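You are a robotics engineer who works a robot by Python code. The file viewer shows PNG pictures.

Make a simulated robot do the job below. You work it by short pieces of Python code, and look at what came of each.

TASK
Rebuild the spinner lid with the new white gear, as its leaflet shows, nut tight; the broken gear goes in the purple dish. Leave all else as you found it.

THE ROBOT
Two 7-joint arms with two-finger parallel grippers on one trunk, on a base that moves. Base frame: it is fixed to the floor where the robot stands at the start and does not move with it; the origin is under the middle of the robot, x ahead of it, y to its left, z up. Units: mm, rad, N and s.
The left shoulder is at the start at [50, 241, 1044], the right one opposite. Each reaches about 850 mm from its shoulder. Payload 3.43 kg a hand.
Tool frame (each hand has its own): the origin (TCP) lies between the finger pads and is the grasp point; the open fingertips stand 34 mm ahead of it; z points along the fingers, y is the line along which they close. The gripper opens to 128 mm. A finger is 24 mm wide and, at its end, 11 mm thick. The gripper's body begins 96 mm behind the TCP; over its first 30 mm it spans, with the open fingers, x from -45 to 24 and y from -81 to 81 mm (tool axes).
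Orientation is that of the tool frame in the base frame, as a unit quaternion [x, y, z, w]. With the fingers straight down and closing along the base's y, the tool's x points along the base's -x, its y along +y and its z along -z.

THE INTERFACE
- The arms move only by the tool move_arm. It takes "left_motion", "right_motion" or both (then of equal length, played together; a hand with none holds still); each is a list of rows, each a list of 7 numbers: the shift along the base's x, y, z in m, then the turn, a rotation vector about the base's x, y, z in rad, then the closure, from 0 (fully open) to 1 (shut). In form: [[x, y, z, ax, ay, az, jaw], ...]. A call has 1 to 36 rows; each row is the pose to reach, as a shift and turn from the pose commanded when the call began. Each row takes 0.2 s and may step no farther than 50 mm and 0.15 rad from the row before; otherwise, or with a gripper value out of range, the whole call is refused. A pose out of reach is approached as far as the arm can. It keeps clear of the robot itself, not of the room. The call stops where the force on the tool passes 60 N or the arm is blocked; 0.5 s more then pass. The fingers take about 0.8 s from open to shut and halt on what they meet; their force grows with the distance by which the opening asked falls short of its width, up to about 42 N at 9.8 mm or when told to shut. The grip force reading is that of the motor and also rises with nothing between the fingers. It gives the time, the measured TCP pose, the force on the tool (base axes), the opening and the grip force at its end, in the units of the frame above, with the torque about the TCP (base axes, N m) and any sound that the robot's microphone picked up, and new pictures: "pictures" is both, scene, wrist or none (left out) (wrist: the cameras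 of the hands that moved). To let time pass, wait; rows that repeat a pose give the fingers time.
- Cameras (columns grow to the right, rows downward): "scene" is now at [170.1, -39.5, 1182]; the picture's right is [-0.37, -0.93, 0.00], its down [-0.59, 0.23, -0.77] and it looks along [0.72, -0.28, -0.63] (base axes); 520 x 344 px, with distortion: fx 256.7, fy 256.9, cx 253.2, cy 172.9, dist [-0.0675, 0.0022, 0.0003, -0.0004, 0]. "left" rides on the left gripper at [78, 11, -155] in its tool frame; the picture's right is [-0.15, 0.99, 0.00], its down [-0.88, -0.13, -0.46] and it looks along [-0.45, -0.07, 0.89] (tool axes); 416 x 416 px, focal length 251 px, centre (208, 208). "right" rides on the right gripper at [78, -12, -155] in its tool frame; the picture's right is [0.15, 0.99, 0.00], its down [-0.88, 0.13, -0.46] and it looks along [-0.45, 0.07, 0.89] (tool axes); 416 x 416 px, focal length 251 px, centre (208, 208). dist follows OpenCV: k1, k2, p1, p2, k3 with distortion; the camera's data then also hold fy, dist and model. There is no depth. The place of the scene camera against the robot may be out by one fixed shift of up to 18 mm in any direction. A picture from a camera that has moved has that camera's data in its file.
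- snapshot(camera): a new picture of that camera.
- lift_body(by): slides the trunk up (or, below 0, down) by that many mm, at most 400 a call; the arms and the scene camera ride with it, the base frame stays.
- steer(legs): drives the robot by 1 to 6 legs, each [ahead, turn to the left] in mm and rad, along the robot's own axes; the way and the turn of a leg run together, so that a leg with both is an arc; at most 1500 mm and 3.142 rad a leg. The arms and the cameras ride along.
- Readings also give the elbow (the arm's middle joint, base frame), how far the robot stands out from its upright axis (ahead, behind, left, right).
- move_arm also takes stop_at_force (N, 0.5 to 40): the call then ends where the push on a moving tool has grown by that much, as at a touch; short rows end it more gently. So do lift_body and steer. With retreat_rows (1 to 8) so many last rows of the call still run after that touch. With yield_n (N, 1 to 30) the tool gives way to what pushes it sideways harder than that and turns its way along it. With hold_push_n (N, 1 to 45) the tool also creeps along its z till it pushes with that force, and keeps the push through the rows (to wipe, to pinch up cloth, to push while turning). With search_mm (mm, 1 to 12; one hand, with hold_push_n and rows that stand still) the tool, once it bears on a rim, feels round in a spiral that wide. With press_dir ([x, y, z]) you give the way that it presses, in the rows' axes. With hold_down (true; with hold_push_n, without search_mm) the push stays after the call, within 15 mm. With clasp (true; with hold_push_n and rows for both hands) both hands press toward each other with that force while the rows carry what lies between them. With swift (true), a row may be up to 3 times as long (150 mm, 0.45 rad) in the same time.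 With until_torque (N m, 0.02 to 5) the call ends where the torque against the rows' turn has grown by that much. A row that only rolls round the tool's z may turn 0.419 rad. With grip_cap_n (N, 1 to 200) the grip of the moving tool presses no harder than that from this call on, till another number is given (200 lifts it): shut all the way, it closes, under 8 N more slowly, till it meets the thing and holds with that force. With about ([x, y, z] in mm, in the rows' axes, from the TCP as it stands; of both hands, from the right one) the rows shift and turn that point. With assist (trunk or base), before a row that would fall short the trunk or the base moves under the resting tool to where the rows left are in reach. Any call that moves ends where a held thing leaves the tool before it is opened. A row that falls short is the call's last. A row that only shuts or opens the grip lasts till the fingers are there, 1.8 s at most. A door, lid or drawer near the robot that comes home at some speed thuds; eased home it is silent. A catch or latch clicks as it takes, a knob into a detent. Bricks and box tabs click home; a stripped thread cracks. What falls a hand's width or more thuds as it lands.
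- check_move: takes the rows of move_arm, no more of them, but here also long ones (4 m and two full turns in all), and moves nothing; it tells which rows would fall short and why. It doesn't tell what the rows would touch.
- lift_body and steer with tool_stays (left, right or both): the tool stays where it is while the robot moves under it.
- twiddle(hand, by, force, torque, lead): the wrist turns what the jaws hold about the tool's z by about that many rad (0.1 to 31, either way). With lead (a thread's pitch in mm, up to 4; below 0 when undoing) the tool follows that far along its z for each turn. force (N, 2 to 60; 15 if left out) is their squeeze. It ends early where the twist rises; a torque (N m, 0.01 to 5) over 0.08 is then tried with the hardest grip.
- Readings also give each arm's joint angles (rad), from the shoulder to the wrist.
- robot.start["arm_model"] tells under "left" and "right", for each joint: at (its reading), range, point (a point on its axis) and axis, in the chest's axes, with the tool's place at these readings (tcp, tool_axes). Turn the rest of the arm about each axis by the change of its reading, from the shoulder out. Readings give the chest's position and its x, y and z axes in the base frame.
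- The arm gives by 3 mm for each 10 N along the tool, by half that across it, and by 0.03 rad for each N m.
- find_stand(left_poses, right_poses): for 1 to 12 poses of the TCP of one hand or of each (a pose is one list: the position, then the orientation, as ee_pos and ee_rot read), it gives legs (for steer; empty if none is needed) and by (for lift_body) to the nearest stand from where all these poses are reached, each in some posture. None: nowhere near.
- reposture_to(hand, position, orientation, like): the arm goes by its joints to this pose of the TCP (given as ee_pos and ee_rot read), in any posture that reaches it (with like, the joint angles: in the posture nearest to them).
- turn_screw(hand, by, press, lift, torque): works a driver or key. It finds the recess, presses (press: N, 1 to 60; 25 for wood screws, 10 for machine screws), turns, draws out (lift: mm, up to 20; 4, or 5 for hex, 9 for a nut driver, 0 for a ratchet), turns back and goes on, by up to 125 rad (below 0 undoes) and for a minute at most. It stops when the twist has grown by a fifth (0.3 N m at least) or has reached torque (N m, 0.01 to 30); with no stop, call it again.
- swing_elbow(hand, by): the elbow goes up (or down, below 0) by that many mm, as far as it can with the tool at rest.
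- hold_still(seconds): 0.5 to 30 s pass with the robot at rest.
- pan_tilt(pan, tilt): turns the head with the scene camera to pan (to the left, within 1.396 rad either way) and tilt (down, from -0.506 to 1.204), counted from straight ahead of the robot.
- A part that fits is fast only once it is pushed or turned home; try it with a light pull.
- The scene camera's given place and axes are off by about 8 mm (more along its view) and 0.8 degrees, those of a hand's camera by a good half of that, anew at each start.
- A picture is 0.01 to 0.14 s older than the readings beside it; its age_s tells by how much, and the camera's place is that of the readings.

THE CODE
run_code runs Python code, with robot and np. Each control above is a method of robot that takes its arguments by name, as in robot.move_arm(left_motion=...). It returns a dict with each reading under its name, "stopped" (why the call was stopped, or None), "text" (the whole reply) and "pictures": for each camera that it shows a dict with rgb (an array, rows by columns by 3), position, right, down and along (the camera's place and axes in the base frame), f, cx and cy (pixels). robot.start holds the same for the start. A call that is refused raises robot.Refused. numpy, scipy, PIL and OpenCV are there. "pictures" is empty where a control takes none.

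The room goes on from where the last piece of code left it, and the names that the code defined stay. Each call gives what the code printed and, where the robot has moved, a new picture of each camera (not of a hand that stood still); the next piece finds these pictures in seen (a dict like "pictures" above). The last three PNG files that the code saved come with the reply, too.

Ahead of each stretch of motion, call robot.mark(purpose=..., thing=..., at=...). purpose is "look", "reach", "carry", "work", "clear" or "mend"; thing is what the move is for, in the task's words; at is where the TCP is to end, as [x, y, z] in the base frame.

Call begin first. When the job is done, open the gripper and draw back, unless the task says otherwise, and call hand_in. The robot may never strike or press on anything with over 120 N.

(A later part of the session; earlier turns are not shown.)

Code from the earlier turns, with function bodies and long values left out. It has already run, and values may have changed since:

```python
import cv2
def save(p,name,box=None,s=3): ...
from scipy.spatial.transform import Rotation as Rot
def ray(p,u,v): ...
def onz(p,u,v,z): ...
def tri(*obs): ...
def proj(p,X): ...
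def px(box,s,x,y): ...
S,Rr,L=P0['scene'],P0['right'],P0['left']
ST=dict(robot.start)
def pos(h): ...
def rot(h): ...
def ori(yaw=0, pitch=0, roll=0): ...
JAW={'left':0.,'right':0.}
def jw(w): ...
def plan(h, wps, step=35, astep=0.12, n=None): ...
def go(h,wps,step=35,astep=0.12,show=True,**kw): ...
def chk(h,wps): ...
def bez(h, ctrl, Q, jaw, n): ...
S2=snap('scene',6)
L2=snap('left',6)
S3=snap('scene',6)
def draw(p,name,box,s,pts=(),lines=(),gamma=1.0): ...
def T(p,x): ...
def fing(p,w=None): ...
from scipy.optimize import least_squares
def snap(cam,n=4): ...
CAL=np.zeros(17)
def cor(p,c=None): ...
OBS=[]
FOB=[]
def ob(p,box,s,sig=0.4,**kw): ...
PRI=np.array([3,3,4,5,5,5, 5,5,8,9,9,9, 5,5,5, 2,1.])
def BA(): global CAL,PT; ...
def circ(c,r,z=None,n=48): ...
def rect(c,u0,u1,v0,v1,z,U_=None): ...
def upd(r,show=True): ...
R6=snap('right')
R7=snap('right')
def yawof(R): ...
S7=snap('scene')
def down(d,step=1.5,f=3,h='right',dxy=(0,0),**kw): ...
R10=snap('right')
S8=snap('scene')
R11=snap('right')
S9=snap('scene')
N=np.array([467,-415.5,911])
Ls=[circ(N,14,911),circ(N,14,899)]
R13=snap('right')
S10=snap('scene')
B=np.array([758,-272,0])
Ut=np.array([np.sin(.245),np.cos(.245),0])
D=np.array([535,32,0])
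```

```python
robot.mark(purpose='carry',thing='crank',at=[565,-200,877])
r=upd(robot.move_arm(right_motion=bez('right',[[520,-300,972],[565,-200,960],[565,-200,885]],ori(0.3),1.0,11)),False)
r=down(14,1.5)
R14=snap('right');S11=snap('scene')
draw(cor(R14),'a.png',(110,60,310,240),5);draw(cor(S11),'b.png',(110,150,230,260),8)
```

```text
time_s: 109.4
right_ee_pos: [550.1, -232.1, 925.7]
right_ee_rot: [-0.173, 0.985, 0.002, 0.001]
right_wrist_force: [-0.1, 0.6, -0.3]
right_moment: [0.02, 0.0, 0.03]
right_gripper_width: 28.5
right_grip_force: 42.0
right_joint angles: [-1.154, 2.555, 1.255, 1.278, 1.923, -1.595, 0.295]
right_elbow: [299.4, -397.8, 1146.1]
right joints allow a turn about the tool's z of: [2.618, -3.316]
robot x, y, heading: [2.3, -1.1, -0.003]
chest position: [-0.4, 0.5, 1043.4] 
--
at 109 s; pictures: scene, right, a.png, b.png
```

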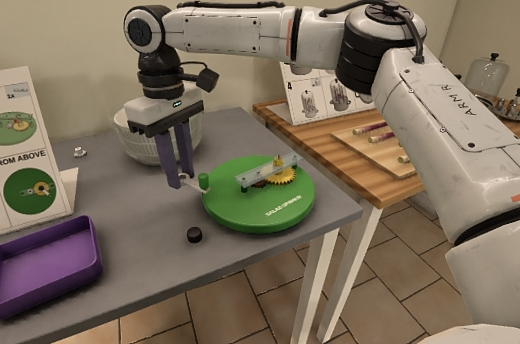

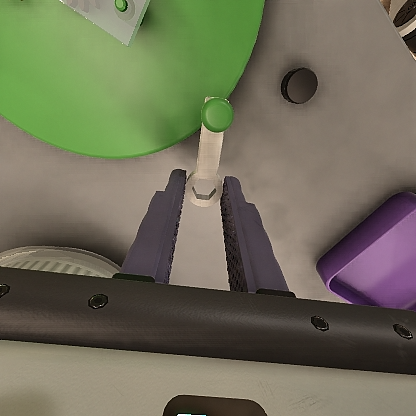

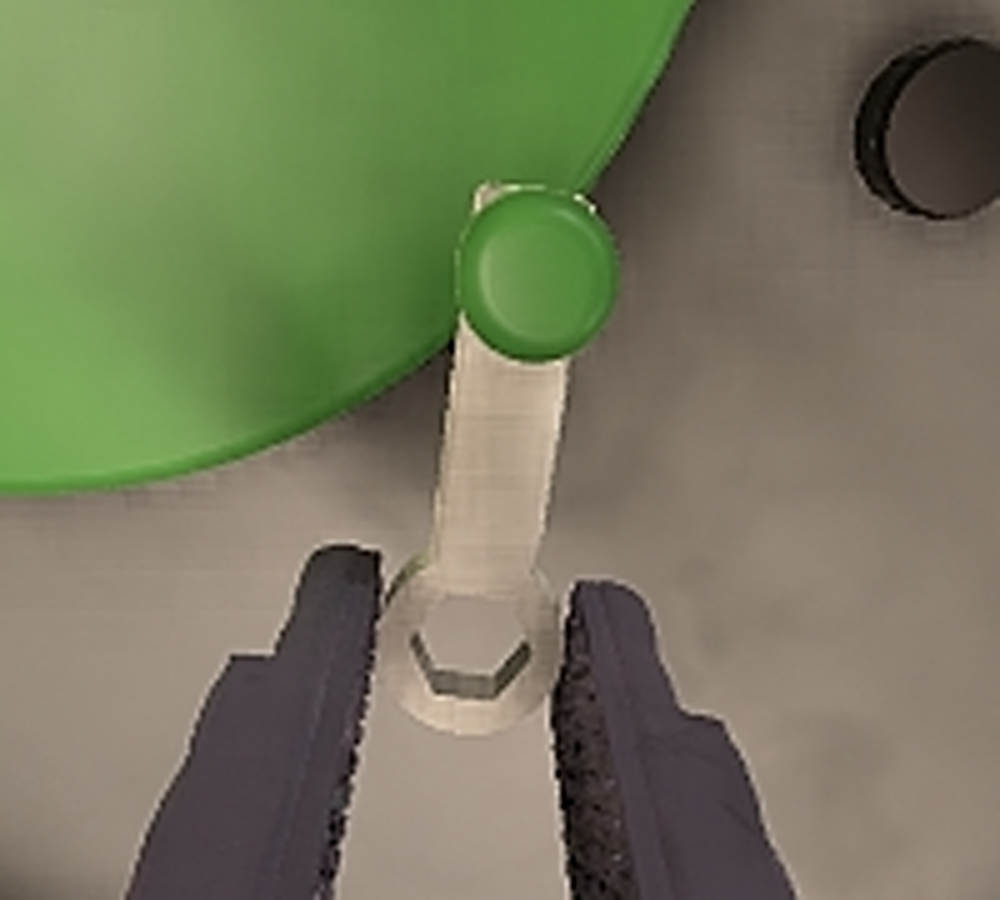

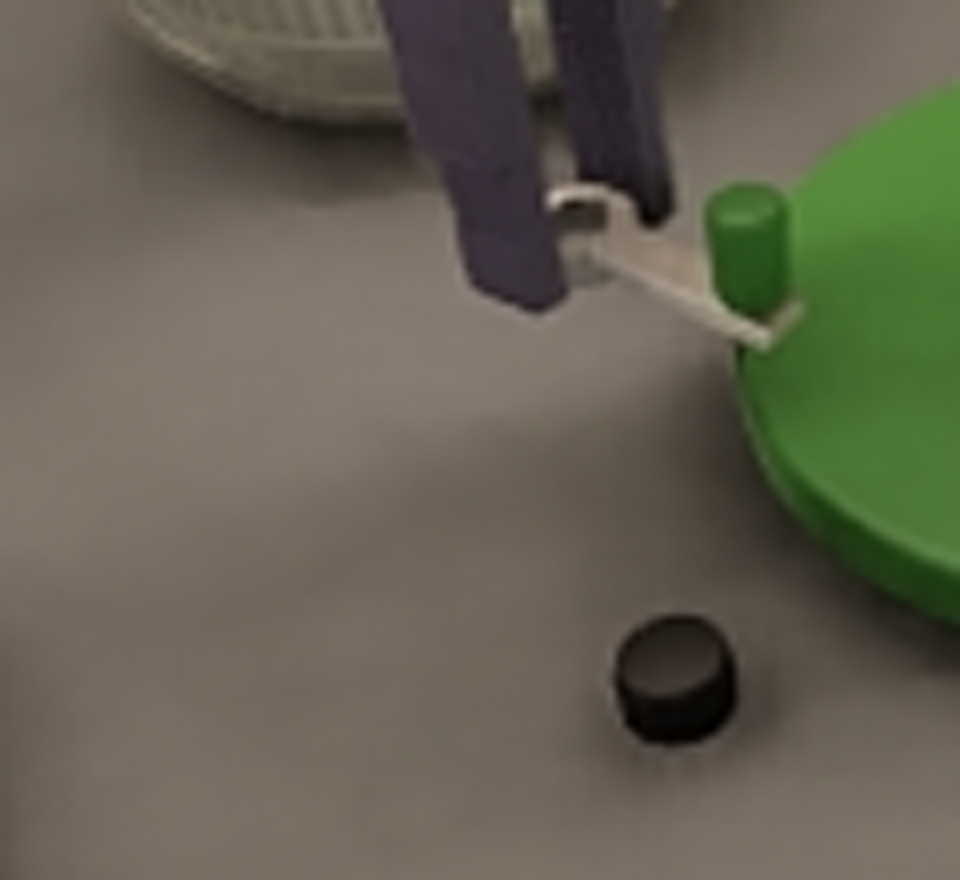

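```python
AM=robot.start['arm_model']
def fk(h,q):
    m=AM[h];R=np.eye(3);t=np.zeros(3);pts=[]
    for i in range(7):
        a=np.array(m['axis'][i]);a=a/np.linalg.norm(a);c=np.array(m['point'][i]);pts.append(R@c+t)
        Ri=cv2.Rodrigues(a*(q[i]-m['at'][i]))[0];t=t+R@(c-Ri@c);R=R@Ri
    return R@np.array(m['tcp'])+t,R@np.array(m['tool_axes']).T,np.array(pts)
def ik(h,P,Q,q0,base=(0,0,0),zc=1043.5,marg=0.04):
    Rb=Rot.from_euler('z',base[2]);ob_=np.array([base[0],base[1],zc]);Pl=Rb.inv().apply(np.array(P)-ob_);Ql=(Rb.inv()*Q).as_matrix()
    rg=np.array(AM[h]['range']);lo,hi=rg[:,0]+marg,rg[:,1]-marg;q0=np.clip(q0,lo+1e-3,hi-1e-3)
    def f(q):
        p,R,_=fk(h,q);return np.r_[p-Pl,200*cv2.Rodrigues(R@Ql.T)[0].ravel(),0.5*(q-q0)]
    o=least_squares(f,q0,bounds=(lo,hi));return o.x,round(float(np.linalg.norm(o.fun[:6])),1),Rb.apply(fk(h,o.x)[2][3])+ob_
q=np.array(ST['right_joint angles']);print(fk('right',q)[0]+ST['chest position'])
for P,y in (([520,-205,876],0.),([520,-200,876],-.6),([500,-180,876],-.6),([560,-255,876],0.),([545,-235,876],-.2),([545,-398,899],1.5),([385,-380,899],1.5),([600,-450,874],1.5),([470,-140,874],0)):
    print(P,ik('right',P,ori(y),q))
WG=onz(cor(S3),*px((0,80),4,321,293),847);print('white',WG,onz(cor(S2),*px((170,90),7,1365,645),847))
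print('leaf',onz(cor(S3),*px((0,80),4,292,537),839),onz(cor(S3),*px((0,80),4,315,350),839))
print(robot.find_stand(right_poses=[[*WG[:2],885,*ori(0.3).as_quat()]]))
print(robot.find_stand(right_poses=[[*WG[:2],885,*ori(0.3).as_quat()],[470,-363,915,*ori(0).as_quat()],[540,25,900,*ori(0.3).as_quat()]]))
```

```text
[ 549.88 -231.07  926.23]
[520, -205, 876] (array([-1.11,  2.53,  1.1 ,  1.51,  1.95, -1.4 ,  0.78]), 4.6, array([ 290.07, -405.67, 1152.07]))
[520, -200, 876] (array([-1.11,  2.53,  1.11,  1.53,  1.95, -1.39,  1.39]), 6.8, array([ 290.05, -405.63, 1152.15]))
[500, -180, 876] (array([-1.11,  2.53,  1.14,  1.61,  1.94, -1.39,  1.48]), 6.6, array([ 289.94, -405.4 , 1152.74]))
[560, -255, 876] (array([-1.11,  2.53,  1.02,  1.33,  2.  , -1.39,  0.57]), 7.1, array([ 290.28, -406.3 , 1150.62]))
[545, -235, 876] (array([-1.11,  2.53,  1.05,  1.4 ,  1.98, -1.39,  0.85]), 5.6, array([ 290.21, -406.03, 1151.2 ]))
[545, -398, 899] (array([-1.11,  2.3 ,  1.08,  1.19,  1.9 , -1.56, -1.23]), 0.0, array([ 250.95, -460.72, 1132.32]))
[385, -380, 899] (array([-1.02,  1.82,  1.24,  1.96,  1.77, -1.72, -0.88]), 0.0, array([ 133.15, -537.19, 1087.32]))
[600, -450, 874] (array([-1.11,  2.53,  0.62,  0.78,  2.31, -1.38, -1.58]), 8.8, array([ 290.05, -410.77, 1143.94]))
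[470, -140, 874] (array([-1.11,  2.53,  1.19,  1.75,  1.92, -1.35,  1.04]), 14.9, array([ 289.75, -405.1 , 1153.61]))
white [924.19 -96.41 847.  ] [924.76 -98.07 847.  ]
leaf [668.56 -31.67 839.  ] [859.64 -78.06 839.  ]
{'stopped': None, 'text': 'legs: [[225.0, 0.0], [0.0, 1.047]]\nby: 0.0', 'legs': [[225.0, 0.0], [0.0, 1.047]], 'by': 0.0, 'pictures': {}}
{'stopped': None, 'text': 'legs: [[225.0, 0.0], [0.0, 1.047]]\nby: -100.0', 'legs': [[225.0, 0.0], [0.0, 1.047]], 'by': -100.0, 'pictures': {}}
at 109 s; pictures: scene
```

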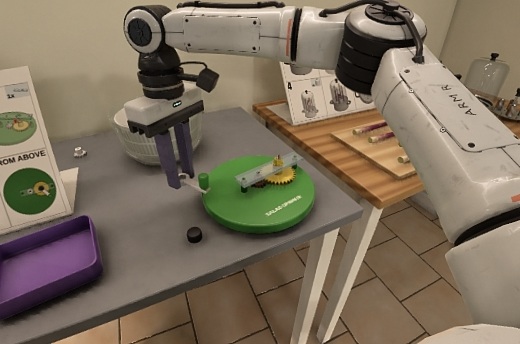

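```python
def rep(name,P,Q,base,zc,q0=q):
    qq,e,el=ik('right',P,Q,np.array([-0.6,2.2,0.6,1.4,2.1,-1.5,0.]),base,zc,marg=0.06);print('  ',name,e,qq,el.round())
for base,zc in (((0,0,0),973),((110,0,0.3),973),((70,0,0.3),973)):
    print(base,zc)
    for n,P,Q in (('crank',[560,-200,876],ori(.3)),('bridge',[510,-128,874],ori(0)),('nut',[450,-195,879],ori(2.5)),('axle',[470,-363,910],ori(1.5)),('hub',[467,-415,965],ori(.4)),('dish',[520,0,890],ori(.5,.3))): rep(n,P,Q,base,zc)
for base,zc in (((110,0,0.85),973),((150,0,0.8),973),((150,0,0.7),973),((150,0,0.8),1043)):
    print(base,zc)
    for n,P,Q in (('G0',[924,-97,885],ori(.3)),('G.2',[918,-99,885],ori(.3,.2)),('G.35',[914,-100,884],ori(.3,.35)),('G.2up',[918,-99,930],ori(.3,.2)),('dish',[540,15,890],ori(1.2))): rep(n,P,Q,base,zc)
# leaflet top corner
o,d=ray(cor(S2),*px((170,90),7,1442,80));nn=np.array([.236,.972,0]);print('leaf top',o+d*((np.array([668.6,-31.7,839])-o)@nn)/(d@nn))
save(R13,'a.png',(300,0,416,180),5);save(R6,'b.png',(300,0,416,220),5)
```

```text
(0, 0, 0) 973
   crank 30.3 [-1.09  2.51  1.25  1.4   1.94 -1.5   0.41] [ 284. -410. 1088.]
   bridge 39.6 [-1.09  2.51  1.33  1.63  1.94 -1.45  0.96] [ 284. -410. 1089.]
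   nut 0.0 [-0.86  2.48  1.06  1.73  2.11 -1.48 -1.61] [ 249. -418. 1133.]
   axle 0.0 [-0.68  2.26  0.81  1.52  2.09 -1.6  -1.07] [ 190. -472. 1126.]
   hub 0.0 [-0.59  2.27  0.76  1.32  2.11 -1.74 -0.15] [ 178. -470. 1140.]
   dish 77.2 [-1.09  2.51  1.37  1.86  1.75 -1.04  0.72] [ 283. -409. 1090.]
(110, 0, 0.3) 973
   crank 0.0 [-0.34  2.14  0.55  2.02  2.11 -1.47  0.67] [ 377. -437. 1133.]
   bridge 0.0 [-0.47  2.26  0.77  2.15  2.18 -1.39  1.24] [ 399. -404. 1153.]
   nut 0.0 [-0.37  1.87  0.9   2.38  2.13 -1.69 -1.17] [ 363. -479. 1068.]
   axle 0.0 [ 0.68  2.31 -0.47  2.13  2.21 -1.55 -1.07] [ 191. -474. 1140.]
   hub 0.0 [ 0.65  2.44 -0.5   1.91  2.31 -1.64 -0.23] [ 170. -451. 1168.]
   dish 0.0 [-0.67  2.51  1.11  2.15  1.96 -1.2   1.14] [ 439. -328. 1172.]
(70, 0, 0.3) 973
   crank 0.0 [-0.45  2.21  0.58  1.86  2.12 -1.45  0.58] [ 355. -419. 1139.]
   bridge 0.0 [-0.5   2.33  0.71  2.01  2.19 -1.36  1.12] [ 367. -387. 1161.]
   nut 0.0 [-0.43  1.93  0.86  2.26  2.07 -1.66 -1.27] [ 333. -470. 1078.]
   axle 0.0 [ 0.55  2.18 -0.35  2.01  2.15 -1.59 -1.03] [ 195. -484. 1130.]
   hub 0.0 [ 0.54  2.31 -0.38  1.8   2.24 -1.68 -0.17] [ 174. -466. 1156.]
   dish 0.0 [-0.71  2.51  1.07  2.03  1.95 -1.2   1.03] [ 408. -326. 1164.]
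(110, 0, 0.85) 973
   G0 4.8 [-1.09  2.35  0.05  0.19  2.76 -1.71 -0.22] [ 623. -113. 1056.]
   G.2 0.0 [-0.61  2.07  0.41  0.89  2.02 -1.43  0.13] [ 594. -222. 1089.]
   G.35 0.0 [-0.36  1.89  0.38  1.18  1.75 -1.35  0.3 ] [ 579. -273. 1065.]
   G.2up 0.0 [-0.61  2.14  0.44  0.77  2.05 -1.53  0.08] [ 593. -206. 1104.]
   dish 0.0 [-0.13  1.96  0.57  2.26  2.13 -1.63  0.49] [ 559. -284. 1096.]
(150, 0, 0.8) 973
   G0 0.0 [-0.84  2.21  0.53  0.71  2.14 -1.64  0.07] [ 640. -190. 1090.]
   G.2 0.0 [-0.47  2.05  0.35  1.14  1.97 -1.41  0.28] [ 612. -260. 1098.]
   G.35 0.0 [-0.29  1.87  0.38  1.37  1.69 -1.38  0.42] [ 601. -305. 1061.]
   G.2up 0.0 [-0.48  2.1   0.43  1.04  1.98 -1.52  0.24] [ 610. -250. 1110.]
   dish 0.0 [-0.21  2.07  0.68  2.32  2.22 -1.53  0.56] [ 582. -283. 1127.]
(150, 0, 0.7) 973
   G0 0.0 [-1.04  2.4   0.64  0.49  2.23 -1.67 -0.  ] [ 635. -169. 1079.]
   G.2 0.0 [-0.71  2.2   0.51  1.03  2.07 -1.38  0.24] [ 606. -251. 1106.]
   G.35 0.0 [-0.53  2.08  0.45  1.29  1.9  -1.23  0.38] [ 589. -294. 1100.]
   G.2up 0.0 [-0.7   2.24  0.59  0.93  2.06 -1.49  0.2 ] [ 605. -241. 1116.]
   dish 0.0 [-0.35  2.21  0.78  2.25  2.24 -1.44  0.49] [ 560. -284. 1153.]
(150, 0, 0.8) 1043
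   G0 0.0 [-0.86  2.17  0.39  0.85  2.23 -1.44  0.1 ] [ 642. -199. 1148.]
   G.2 0.0 [-0.59  1.93  0.44  1.23  1.85 -1.31  0.34] [ 620. -274. 1130.]
   G.35 0.0 [-0.43  1.74  0.46  1.45  1.56 -1.3   0.47] [ 605. -315. 1090.]
   G.2up 0.0 [-0.53  1.98  0.44  1.18  1.88 -1.4   0.31] [ 616. -269. 1148.]
   dish 0.0 [-0.33  2.04  0.57  2.44  2.01 -1.36  0.63] [ 597. -275. 1179.]
leaf top [ 842.68  -73.97 1101.32]
at 109 s; pictures: a.png, b.png
```

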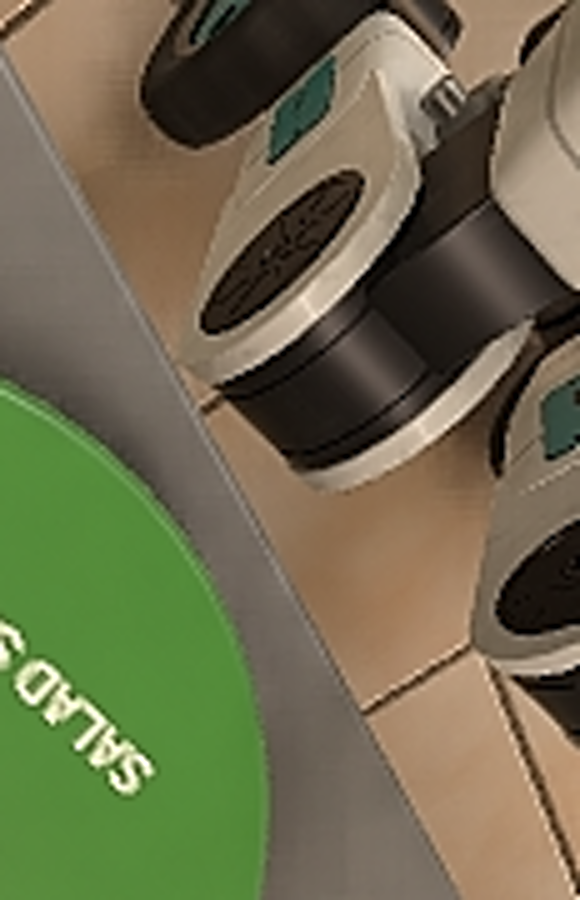

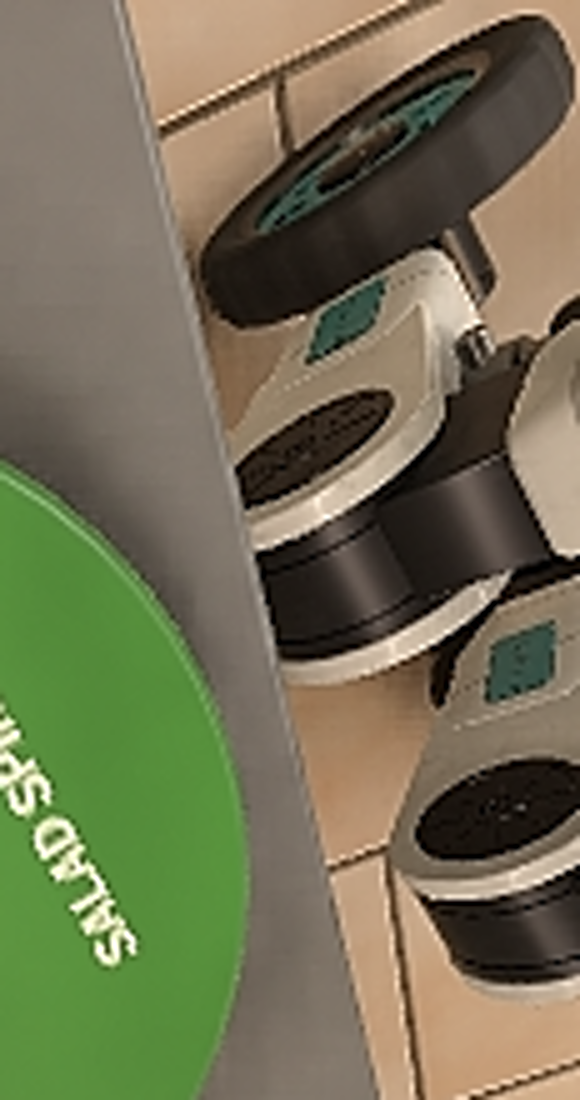

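```python
for base,zc in (((140,0,0.),1043),((140,7,0.1),1043)):
    print(base,zc)
    for n,P,Q in (('crank',[560,-200,876],ori(.3)),('bridge',[510,-128,874],ori(0)),('bridgeup',[510,-128,960],ori(0)),('nut',[450,-195,879],ori(2.5)),('nutup',[450,-230,970],ori(2.5)),('axle',[470,-363,910],ori(1.5)),('hub',[467,-415,965],ori(.4)),('dish',[520,0,890],ori(.5,.3))): rep(n,P,Q,base,zc)
for base,zc in (((140,0,0.85),1043),):
    print(base,zc)
    for n,P,Q in (('G0',[924,-97,885],ori(1.2)),('G0up',[900,-130,940],ori(1.2)),('G0up',[840,-170,1020],ori(1.2)),('dish',[540,15,890],ori(1.2))): rep(n,P,Q,base,zc)
s2=cor(S2);b2=(170,90)
F={}
for n,a,b in (('nut6',(571,590),(514,697)),('icon6',(690,473),(479,771)),('six',(511,432),(577,762)),('five',(308,388),(707,747)),('botL',(210,674),(714,582)),('gear2',(645,305),(535,838))):
    F[n],e=tri((s2,*px(b2,7,*a)),(L2,*px((0,0),3,*b)));print(n,F[n],e,(F[n]-[668.6,-31.7,839])@[.972,-.236,0])
print('knee',tri((cor(R13),*px((300,0),5,280,253)),(cor(Rr),*px((0,0),3,806,232)),(cor(R6),*px((300,0),5,323,437))))
```

```text
(140, 0, 0.0) 1043
   crank 0.0 [-0.9   2.41  0.96  1.94  1.99 -1.3   0.7 ] [ 387. -435. 1184.]
   bridge 0.0 [-1.06  2.51  1.23  2.07  1.92 -1.37  1.33] [ 421. -410. 1164.]
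   bridgeup 0.0 [-0.95  2.51  1.36  1.96  2.09 -1.55  1.27] [ 404. -410. 1192.]
   nut 0.0 [-0.76  2.27  0.98  2.34  1.98 -1.29 -1.23] [ 345. -467. 1190.]
   nutup 0.0 [-0.57  2.16  1.07  2.22  2.2  -1.57 -1.4 ] [ 299. -490. 1195.]
   axle 0.0 [-0.29  1.8   0.55  2.16  1.89 -1.65 -0.8 ] [ 229. -541. 1116.]
   hub 0.0 [-0.21  1.72  0.66  2.    1.9  -1.91  0.15] [ 217. -546. 1096.]
   dish 54.0 [-1.09  2.51  1.34  2.24  1.62 -1.05  1.1 ] [ 424. -410. 1159.]
(140, 7, 0.1) 1043
   crank 0.0 [-0.7   2.32  0.73  2.04  2.03 -1.24  0.69] [ 388. -430. 1202.]
   bridge 0.0 [-0.69  2.51  0.81  2.17  2.09 -1.12  1.24] [ 406. -382. 1233.]
   bridgeup 0.0 [-0.51  2.51  0.87  2.06  2.32 -1.31  1.12] [ 369. -385. 1262.]
   nut 0.0 [-0.64  2.11  0.87  2.43  1.97 -1.35 -1.2 ] [ 352. -473. 1174.]
   nutup 0.0 [-0.45  2.    0.99  2.3   2.19 -1.66 -1.35] [ 313. -495. 1168.]
   axle 0.0 [ 0.36  2.09 -0.26  2.22  2.05 -1.39 -0.96] [ 207. -502. 1190.]
   hub 0.0 [ 0.43  2.28 -0.35  2.04  2.22 -1.43 -0.15] [ 173. -472. 1230.]
   dish 27.3 [-1.09  2.51  1.35  2.25  1.63 -1.18  1.21] [ 463. -372. 1159.]
(140, 0, 0.85) 1043
   G0 0.0 [-0.88  2.06  0.55  0.82  2.06 -1.51 -0.79] [ 642. -201. 1129.]
   G0up 0.0 [-0.58  1.98  0.47  0.94  1.93 -1.65 -0.76] [ 622. -241. 1144.]
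   G0up 0.0 [-0.03  1.92  0.26  1.16  1.82 -1.9  -0.67] [ 587. -295. 1153.]
   dish 0.0 [-0.22  1.93  0.48  2.45  1.98 -1.45  0.63] [ 598. -279. 1154.]
nut6 [751.5  208.75 910.25] [3.13, 3.13] 23.83610752050244
icon6 [769.39 168.04 956.75] [1.68, 1.68] 50.82828102609932
six [786.17 243.18 958.47] [1.93, 1.93] 49.40945062943853
five [812.12 340.76 957.62] [2.44, 2.44] 51.60455960360804
botL [761.65 372.15 845.14] [2.1, 2.1] -4.859860195927261
gear2 [ 807.58  195.78 1007.24] [1.48, 1.48] 81.40063632380256
knee (array([ 144.65, -193.52,  401.31]), [3.67, 1.08, 4.14])
at 109 s; pictures: none, as the robot has not moved
```

```python
robot.mark(purpose='carry',thing='crank',at=[570,-205,877])
r=upd(robot.steer(legs=[[140,0.06]],tool_stays='right'))
def run(rows,h='right',show=True,**kw):
    t=robot.check_move(**{h+'_motion':rows})['text']
    if 'short' in t: raise RuntimeError(t)
    r=robot.move_arm(**{h+'_motion':rows},**kw);JAW[h]=rows[-1][6]
    return upd(r,show or r['stopped'] is not None or 'out of reach' in r['text'])
def go(h,wps,step=35,astep=0.12,show=True,**kw): return run(plan(h,wps,step,astep),h,show,**kw)
if r['stopped'] is None:
    r=run(bez('right',[[570,-205,925],[570,-205,884]],ori(0.3),1.0,4))
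    r=down(14,1.5)
R14=snap('right');S11=snap('scene')
draw(cor(R14),'a.png',(110,60,310,240),5)
```

```text
time_s: 113.0
right_ee_pos: [549.7, -233.8, 926.4]
right_ee_rot: [-0.17, 0.986, -0.001, -0.001]
right_wrist_force: [-0.8, 0.4, -0.7]
right_moment: [0.01, 0.01, -0.01]
right_gripper_width: 28.5
right_grip_force: 41.8
right_joint angles: [-0.955, 2.142, 1.222, 1.993, 1.936, -1.606, 0.658]
right_elbow: [372.5, -477.3, 1147.1]
robot x, y, heading: [143.2, 3.5, 0.058]
chest position: [140.4, 3.0, 1044.7] 
--
time_s: 114.1
right_ee_pos: [571.2, -204.6, 885.0]
right_ee_rot: [-0.149, 0.989, 0.0, -0.001]
right_wrist_force: [0.0, -0.6, -0.5]
right_moment: [0.02, -0.03, -0.03]
right_gripper_width: 28.5
right_grip_force: 42.0
right_joint angles: [-0.902, 2.3, 0.986, 1.953, 1.953, -1.374, 0.702]
right_elbow: [398.5, -443.2, 1173.2]
right joints allow a turn about the tool's z of: [2.443, -3.665]
robot x, y, heading: [143.3, 3.5, 0.058]
chest position: [141.8, 2.9, 1044.6] 
--
time_s: 116.3
right_ee_pos: [571.0, -205.6, 874.6]
right_ee_rot: [-0.149, 0.989, 0.0, -0.002]
right_wrist_force: [0.8, 0.0, -0.1]
right_moment: [0.04, 0.02, 0.0]
right_gripper_width: 28.5
right_grip_force: 41.8
right_joint angles: [-0.916, 2.3, 0.976, 1.96, 1.937, -1.353, 0.705]
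right_elbow: [398.4, -444.6, 1169.6]
right joints allow a turn about the tool's z of: [2.443, -3.665]
robot x, y, heading: [143.3, 3.5, 0.058]
chest position: [141.7, 3.0, 1044.6]
stopped in row 9 (right hand): the force on the tool changed by as much as was asked; the commanded pose now lies on the row's line, as far along as the tool got 
--
at 116 s; pictures: scene, right, left, a.png
```

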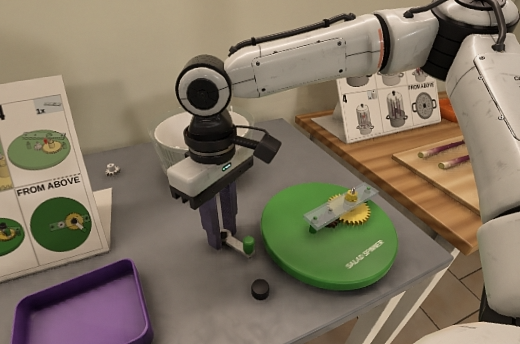

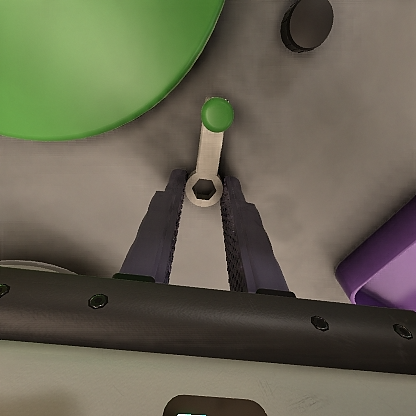

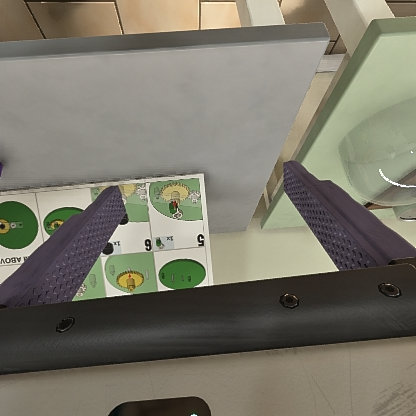

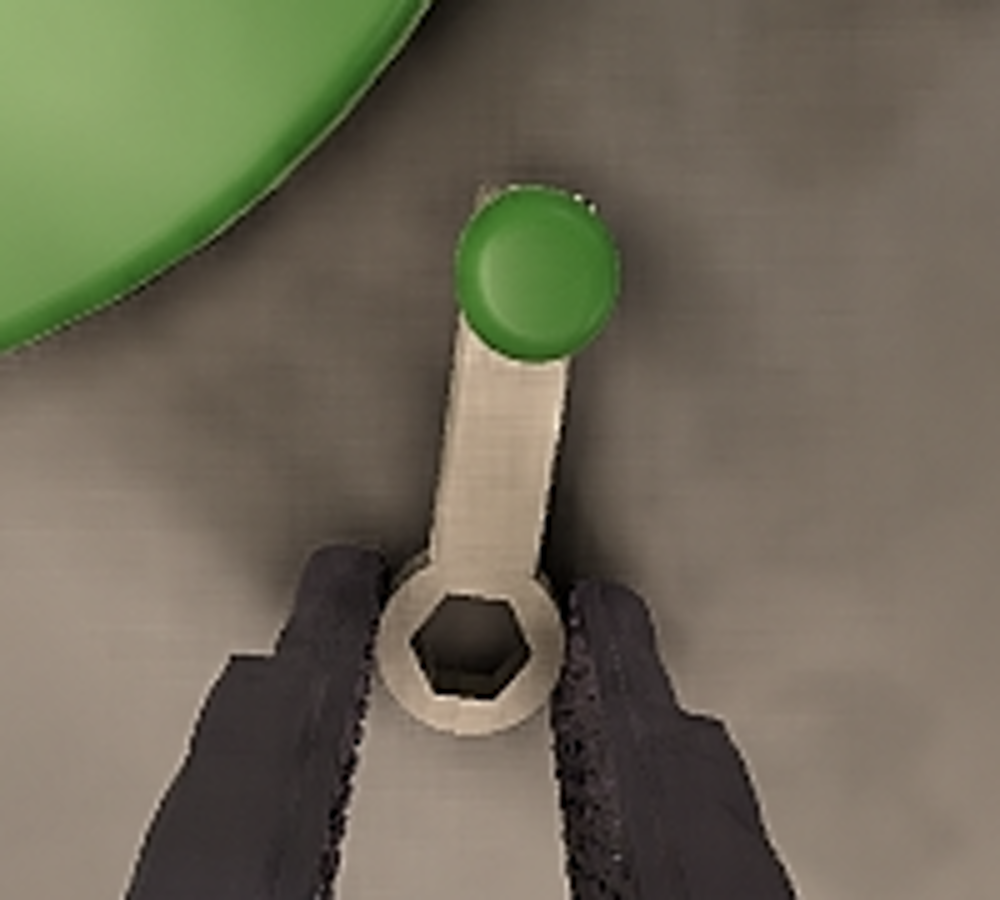

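```python
CRK_TCP=(pos('right'),rot('right'))
robot.mark(purpose='clear',thing='crank',at=[571,-205,920])
r=go('right',[(None,None,jw(46))],show=False)
R15=snap('right');S12=snap('scene')
robot.mark(purpose='reach',thing='bridge',at=[468.8,-392.7,955])
r=go('right',[([571,-205,900],None,None),([568,-210,935],ori(0.5),None),([530,-290,968],ori(1.0),jw(50)),([473,-385,970],ori(1.45),None),([468.8,-392.7,955],ori(1.512),None,10)],astep=0.14)
R16=snap('right');S13=snap('scene')
draw(cor(R15),'c.png',(110,60,310,240),5)
P2=[PT[k] for k in('pinL2','pinR2','axle2','hub2')]
draw(cor(R16),'a.png',(110,40,310,260),6,pts=P2);draw(cor(S13),'b.png',(190,160,400,310),6,pts=P2)
```

```text
time_s: 120.1
right_ee_pos: [468.1, -392.2, 955.0]
right_ee_rot: [-0.687, 0.727, 0.006, 0.003]
right_wrist_force: [-0.2, 0.6, -0.7]
right_moment: [0.01, -0.02, -0.01]
right_gripper_width: 48.7
right_grip_force: 0.1
right_joint angles: [-0.56, 1.588, 1.08, 2.086, 1.869, -2.005, -0.859]
right_elbow: [243.4, -543.1, 1057.5]
right joints allow a turn about the tool's z of: [3.84, -2.094]
robot x, y, heading: [143.3, 3.5, 0.058]
chest position: [140.9, 4.1, 1044.5] 
--
at 120 s; pictures: scene, right, c.png, a.png, b.png
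```

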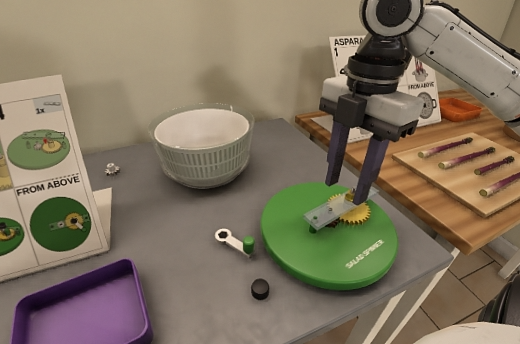

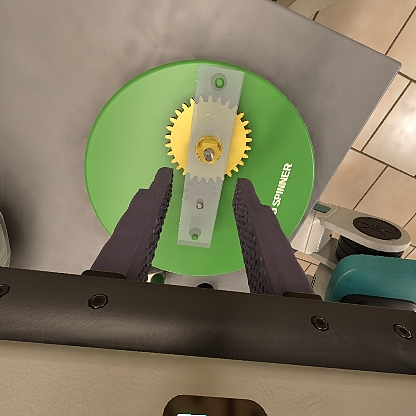

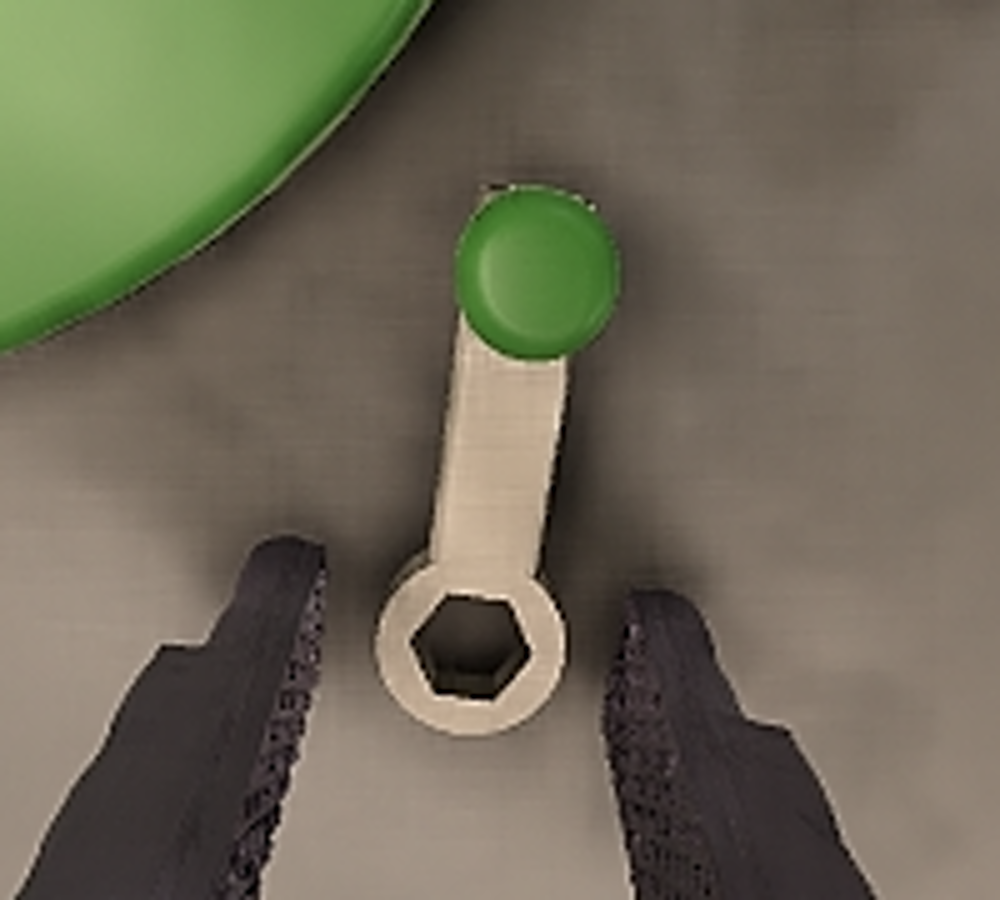

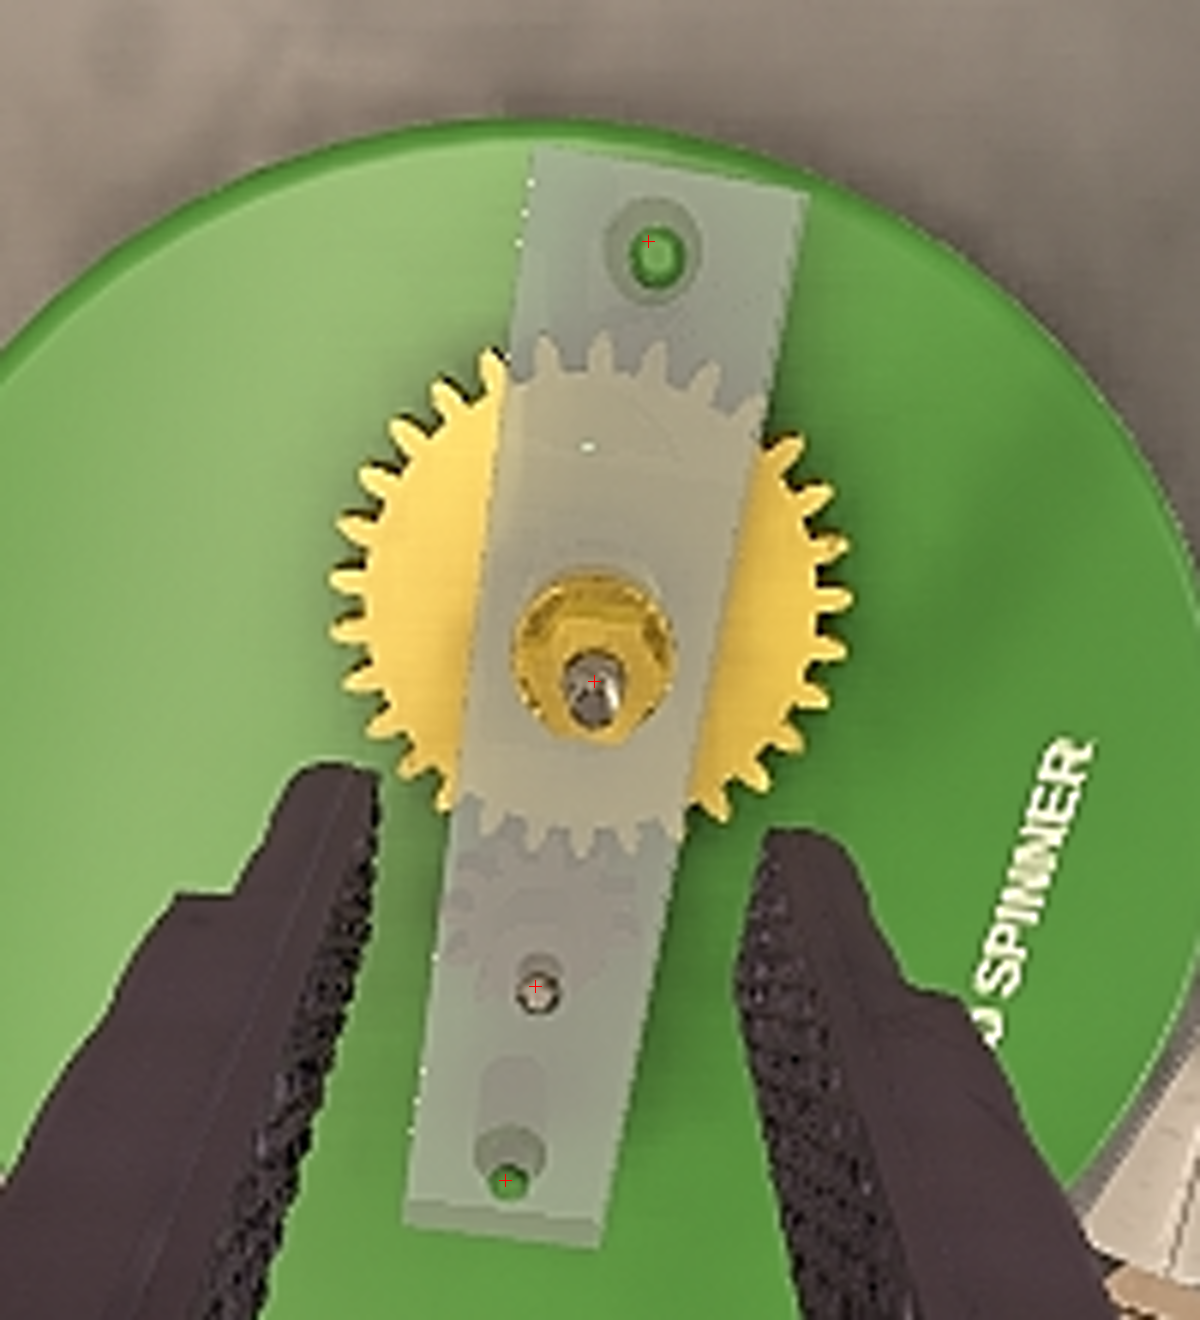

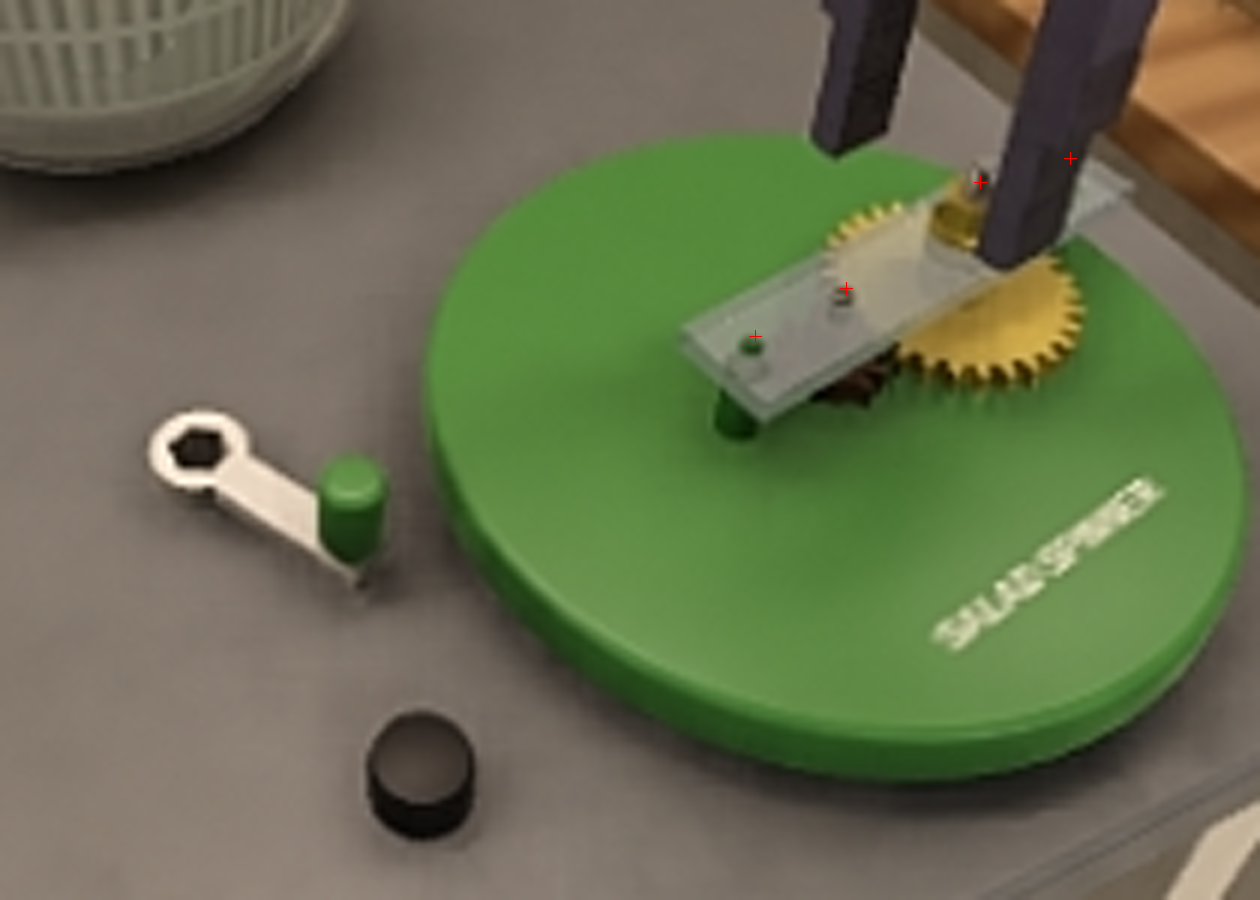

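```python
robot.mark(purpose='reach',thing='bridge',at=[468.8,-392.7,955])
r=upd(robot.swing_elbow(hand='right',by=140))
R17=snap('right');S14=snap('scene')
draw(cor(R17),'a.png',(150,50,270,260),7,pts=P2);draw(cor(S14),'b.png',(290,160,400,250),12,pts=P2)
```

```text
time_s: 122.7
right_ee_pos: [468.6, -392.1, 955.1]
right_ee_rot: [-0.686, 0.727, 0.005, 0.002]
right_wrist_force: [-0.6, 0.1, 0.4]
right_moment: [0.02, -0.01, 0.0]
right_gripper_width: 48.7
right_grip_force: 0.1
right_joint angles: [0.326, 2.103, -0.138, 2.087, 2.126, -1.511, -1.08]
right_elbow: [188.2, -505.8, 1196.5]
robot x, y, heading: [143.3, 3.5, 0.058]
chest position: [142.3, 2.6, 1044.8] 
--
at 123 s; pictures: scene, a.png, b.png
```

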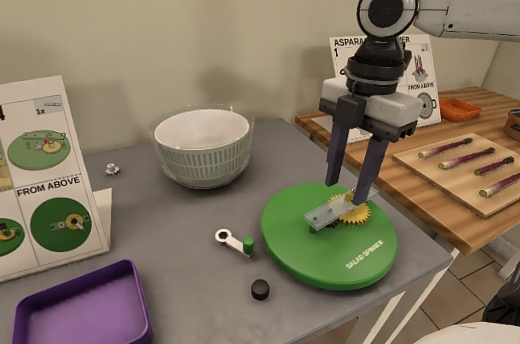

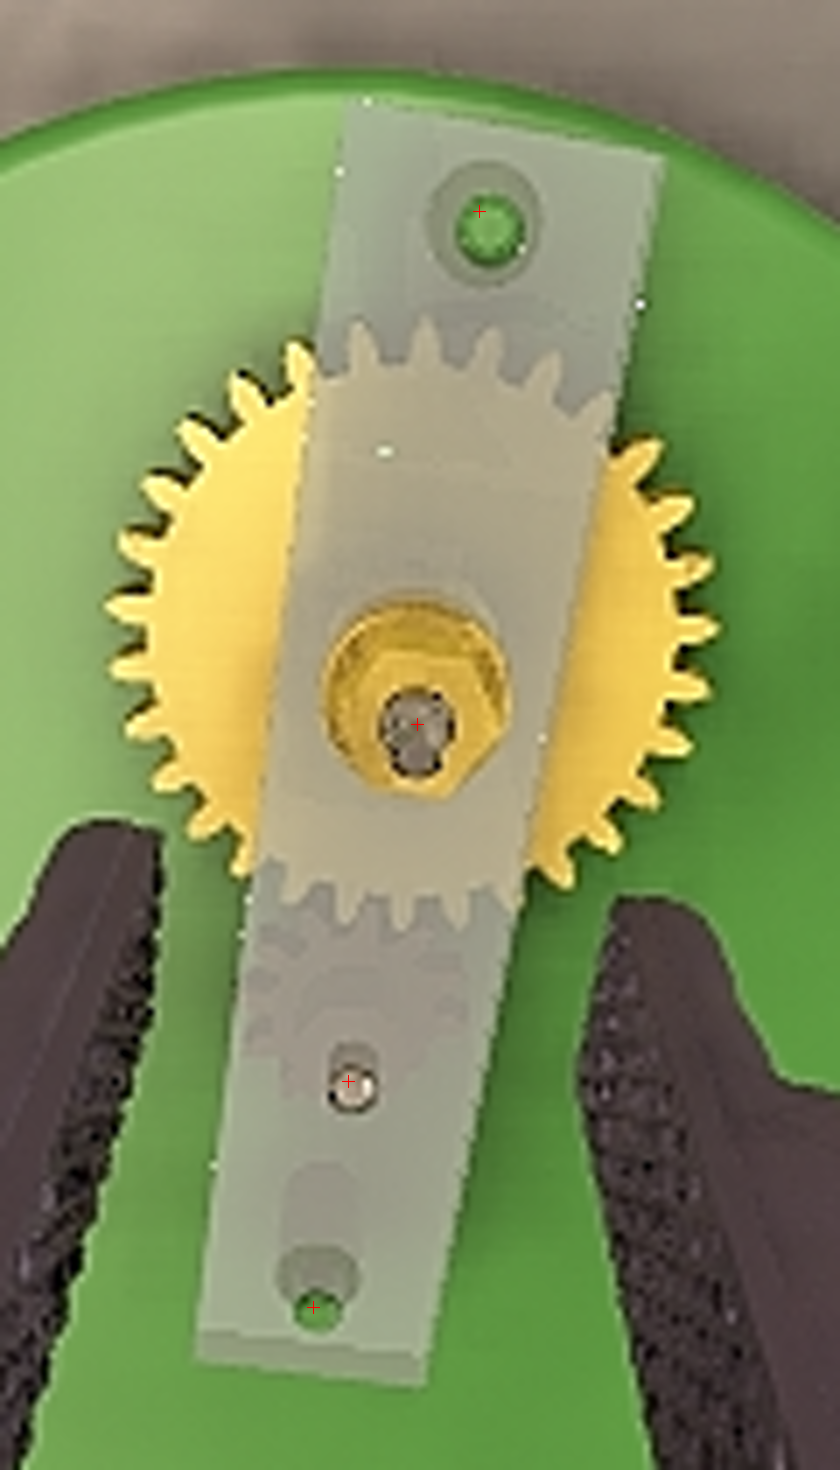

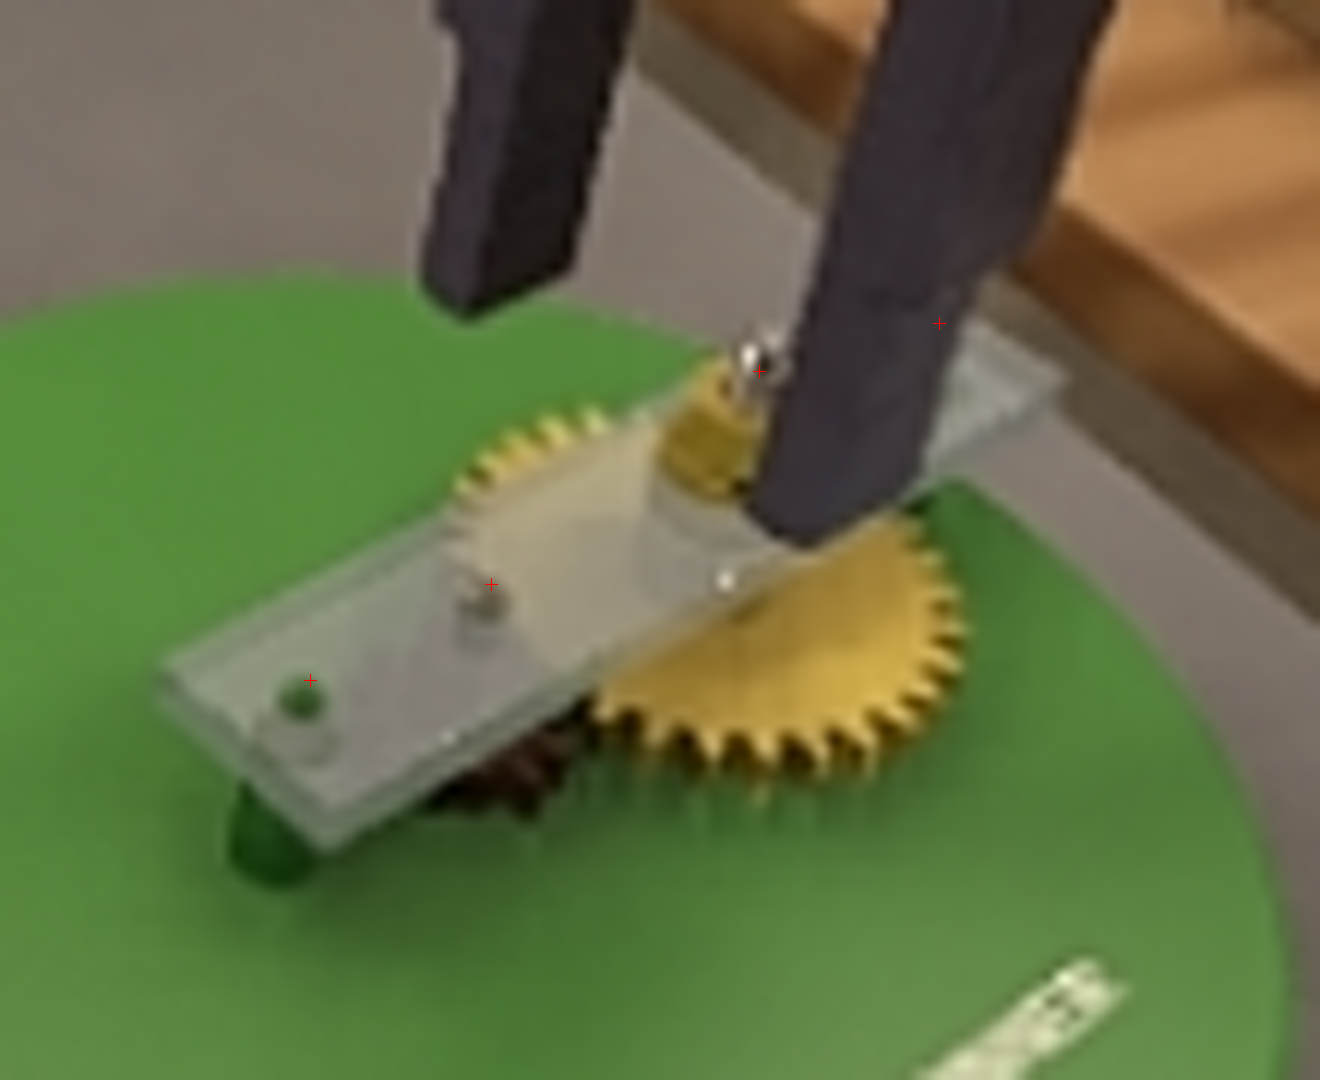

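```python
MN=['uL','uR','uH','zpin','zax','zt','zb','b0','b1','bw','zh','znut']
M=dict(zip(MN,[36,-104,-52.5,897,896.5,896,890,-114,46,16,911.5,926]))
def feat(m,k):
    return {'pinL':(m['uL'],0,m['zpin']),'pinR':(m['uR'],0,m['zpin']),'axle':(0,0,m['zax']),'hub':(m['uH'],0,m['zh']),'nut':(m['uH'],0,m['znut']),
     'postL':(m['uL'],0,m['zb']),'postR':(m['uR'],0,m['zb']),
     'bc':(m['b1'],m['bw'],m['zt']),'br':(m['b0'],m['bw'],m['zt']),'bcn':(m['b1'],-m['bw'],m['zt']),'brn':(m['b0'],-m['bw'],m['zt']),
     'bcB':(m['b1'],m['bw'],m['zb']),'bcnB':(m['b1'],-m['bw'],m['zb'])}.get(k)
def W(st,f):
    f=np.atleast_2d(np.array(f,float));c,s=np.cos(st[2]),np.sin(st[2])
    return np.squeeze(np.c_[st[0]-s*f[:,0]+c*f[:,1],st[1]+c*f[:,0]+s*f[:,1],f[:,2]])
LS={'':np.array([478.5,-366.3,-.25]),'2':np.array([470.6,-362.8,-.058]),'3':np.array([470.6,-362.8,-.058])}
ob(R17,(150,50),7,pinR3=(489,229),axle3=(352,1087),pinL3=(317,1312),hub3=(417,725),br3=(346,99),brn3=(666,157),bc3=(194,1358),bcn3=(425,1387),bcB3=(200,1328),bcnB3=(428,1356),postR3=(484,222),postL3=(319,1277))
ob(S14,(290,160),12,0.5,pinL3=(301,694),axle3=(484,595),bc3=(153,672),bcnB3=(329,855),brn3=(1072,376))
ob(R11,(130,70),6,pinR2=(109,440),hub2=(434,714),knob2=(510,268))
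ob(R7,(80,130),7,bcn2=(104,400),brn2=(1329,448),bcB2=(90,129),postL2=(189,260),postR2=(1257,303))
import re
def BA2():
    global CAL,M,PT
    sp=lambda k:re.match(r'([A-Za-z]+)(\d*)',k).groups()
    free=sorted({k for k,*_ in OBS if feat(M,sp(k)[0]) is None});sts=list(LS);nm=len(MN)
    def f(x):
        c=x[:17];m=dict(zip(MN,x[17:17+nm]));s_=dict(zip(sts,x[17+nm:17+nm+3*len(sts)].reshape(-1,3)));X=dict(zip(free,x[17+nm+3*len(sts):].reshape(-1,3)))
        res=[c/PRI];C={}
        def g(p):
            if id(p) not in C: C[id(p)]=cor(p,c)
            return C[id(p)]
        for k,p,uv,s in OBS:
            a,b=sp(k);P=X[k] if k in X else W(s_[b],feat(m,a));res.append((proj(g(p),P)-uv)/s)
        for p,hp,xx,sy,uv in FOB: res.append((proj(g(p),T(hp,[xx,sy*(hp['w']+c[15])/2,34+c[16]]))-uv)/0.6)
        return np.concatenate(res)
    o=least_squares(f,np.r_[CAL,[M[k] for k in MN],np.ravel([LS[k] for k in sts]),np.ravel([PT[k] for k in free])],loss='soft_l1',x_scale='jac')
    x=o.x;CAL=x[:17];M=dict(zip(MN,x[17:17+nm]));LS.update(zip(sts,x[17+nm:17+nm+3*len(sts)].reshape(-1,3)));PT.update(zip(free,x[17+nm+3*len(sts):].reshape(-1,3)))
    print('cal',CAL,'rms',np.sqrt(np.mean(o.fun**2)));print({k:round(float(v),1) for k,v in M.items()});print({k:v.round(4).tolist() for k,v in LS.items()})
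BA2()
```

```text
cal [  2.28  -0.6    4.35 -10.2    6.58  -2.97   4.22  -0.28  -4.64 -10.62
  -3.51   7.3   -3.72  -6.21   2.11   1.27  -0.12] rms 0.9617290777364224
{'uL': 36.0, 'uR': -104.2, 'uH': -53.1, 'zpin': 897.1, 'zax': 896.6, 'zt': 896.8, 'zb': 888.8, 'b0': -113.6, 'b1': 46.9, 'bw': 17.0, 'zh': 909.0, 'znut': 925.1}
{'': [478.1826, -366.4609, -0.2484], '2': [470.5959, -362.7864, -0.0574], '3': [469.8476, -361.6057, -0.061]}
at 123 s; pictures: none, as the robot has not moved
```

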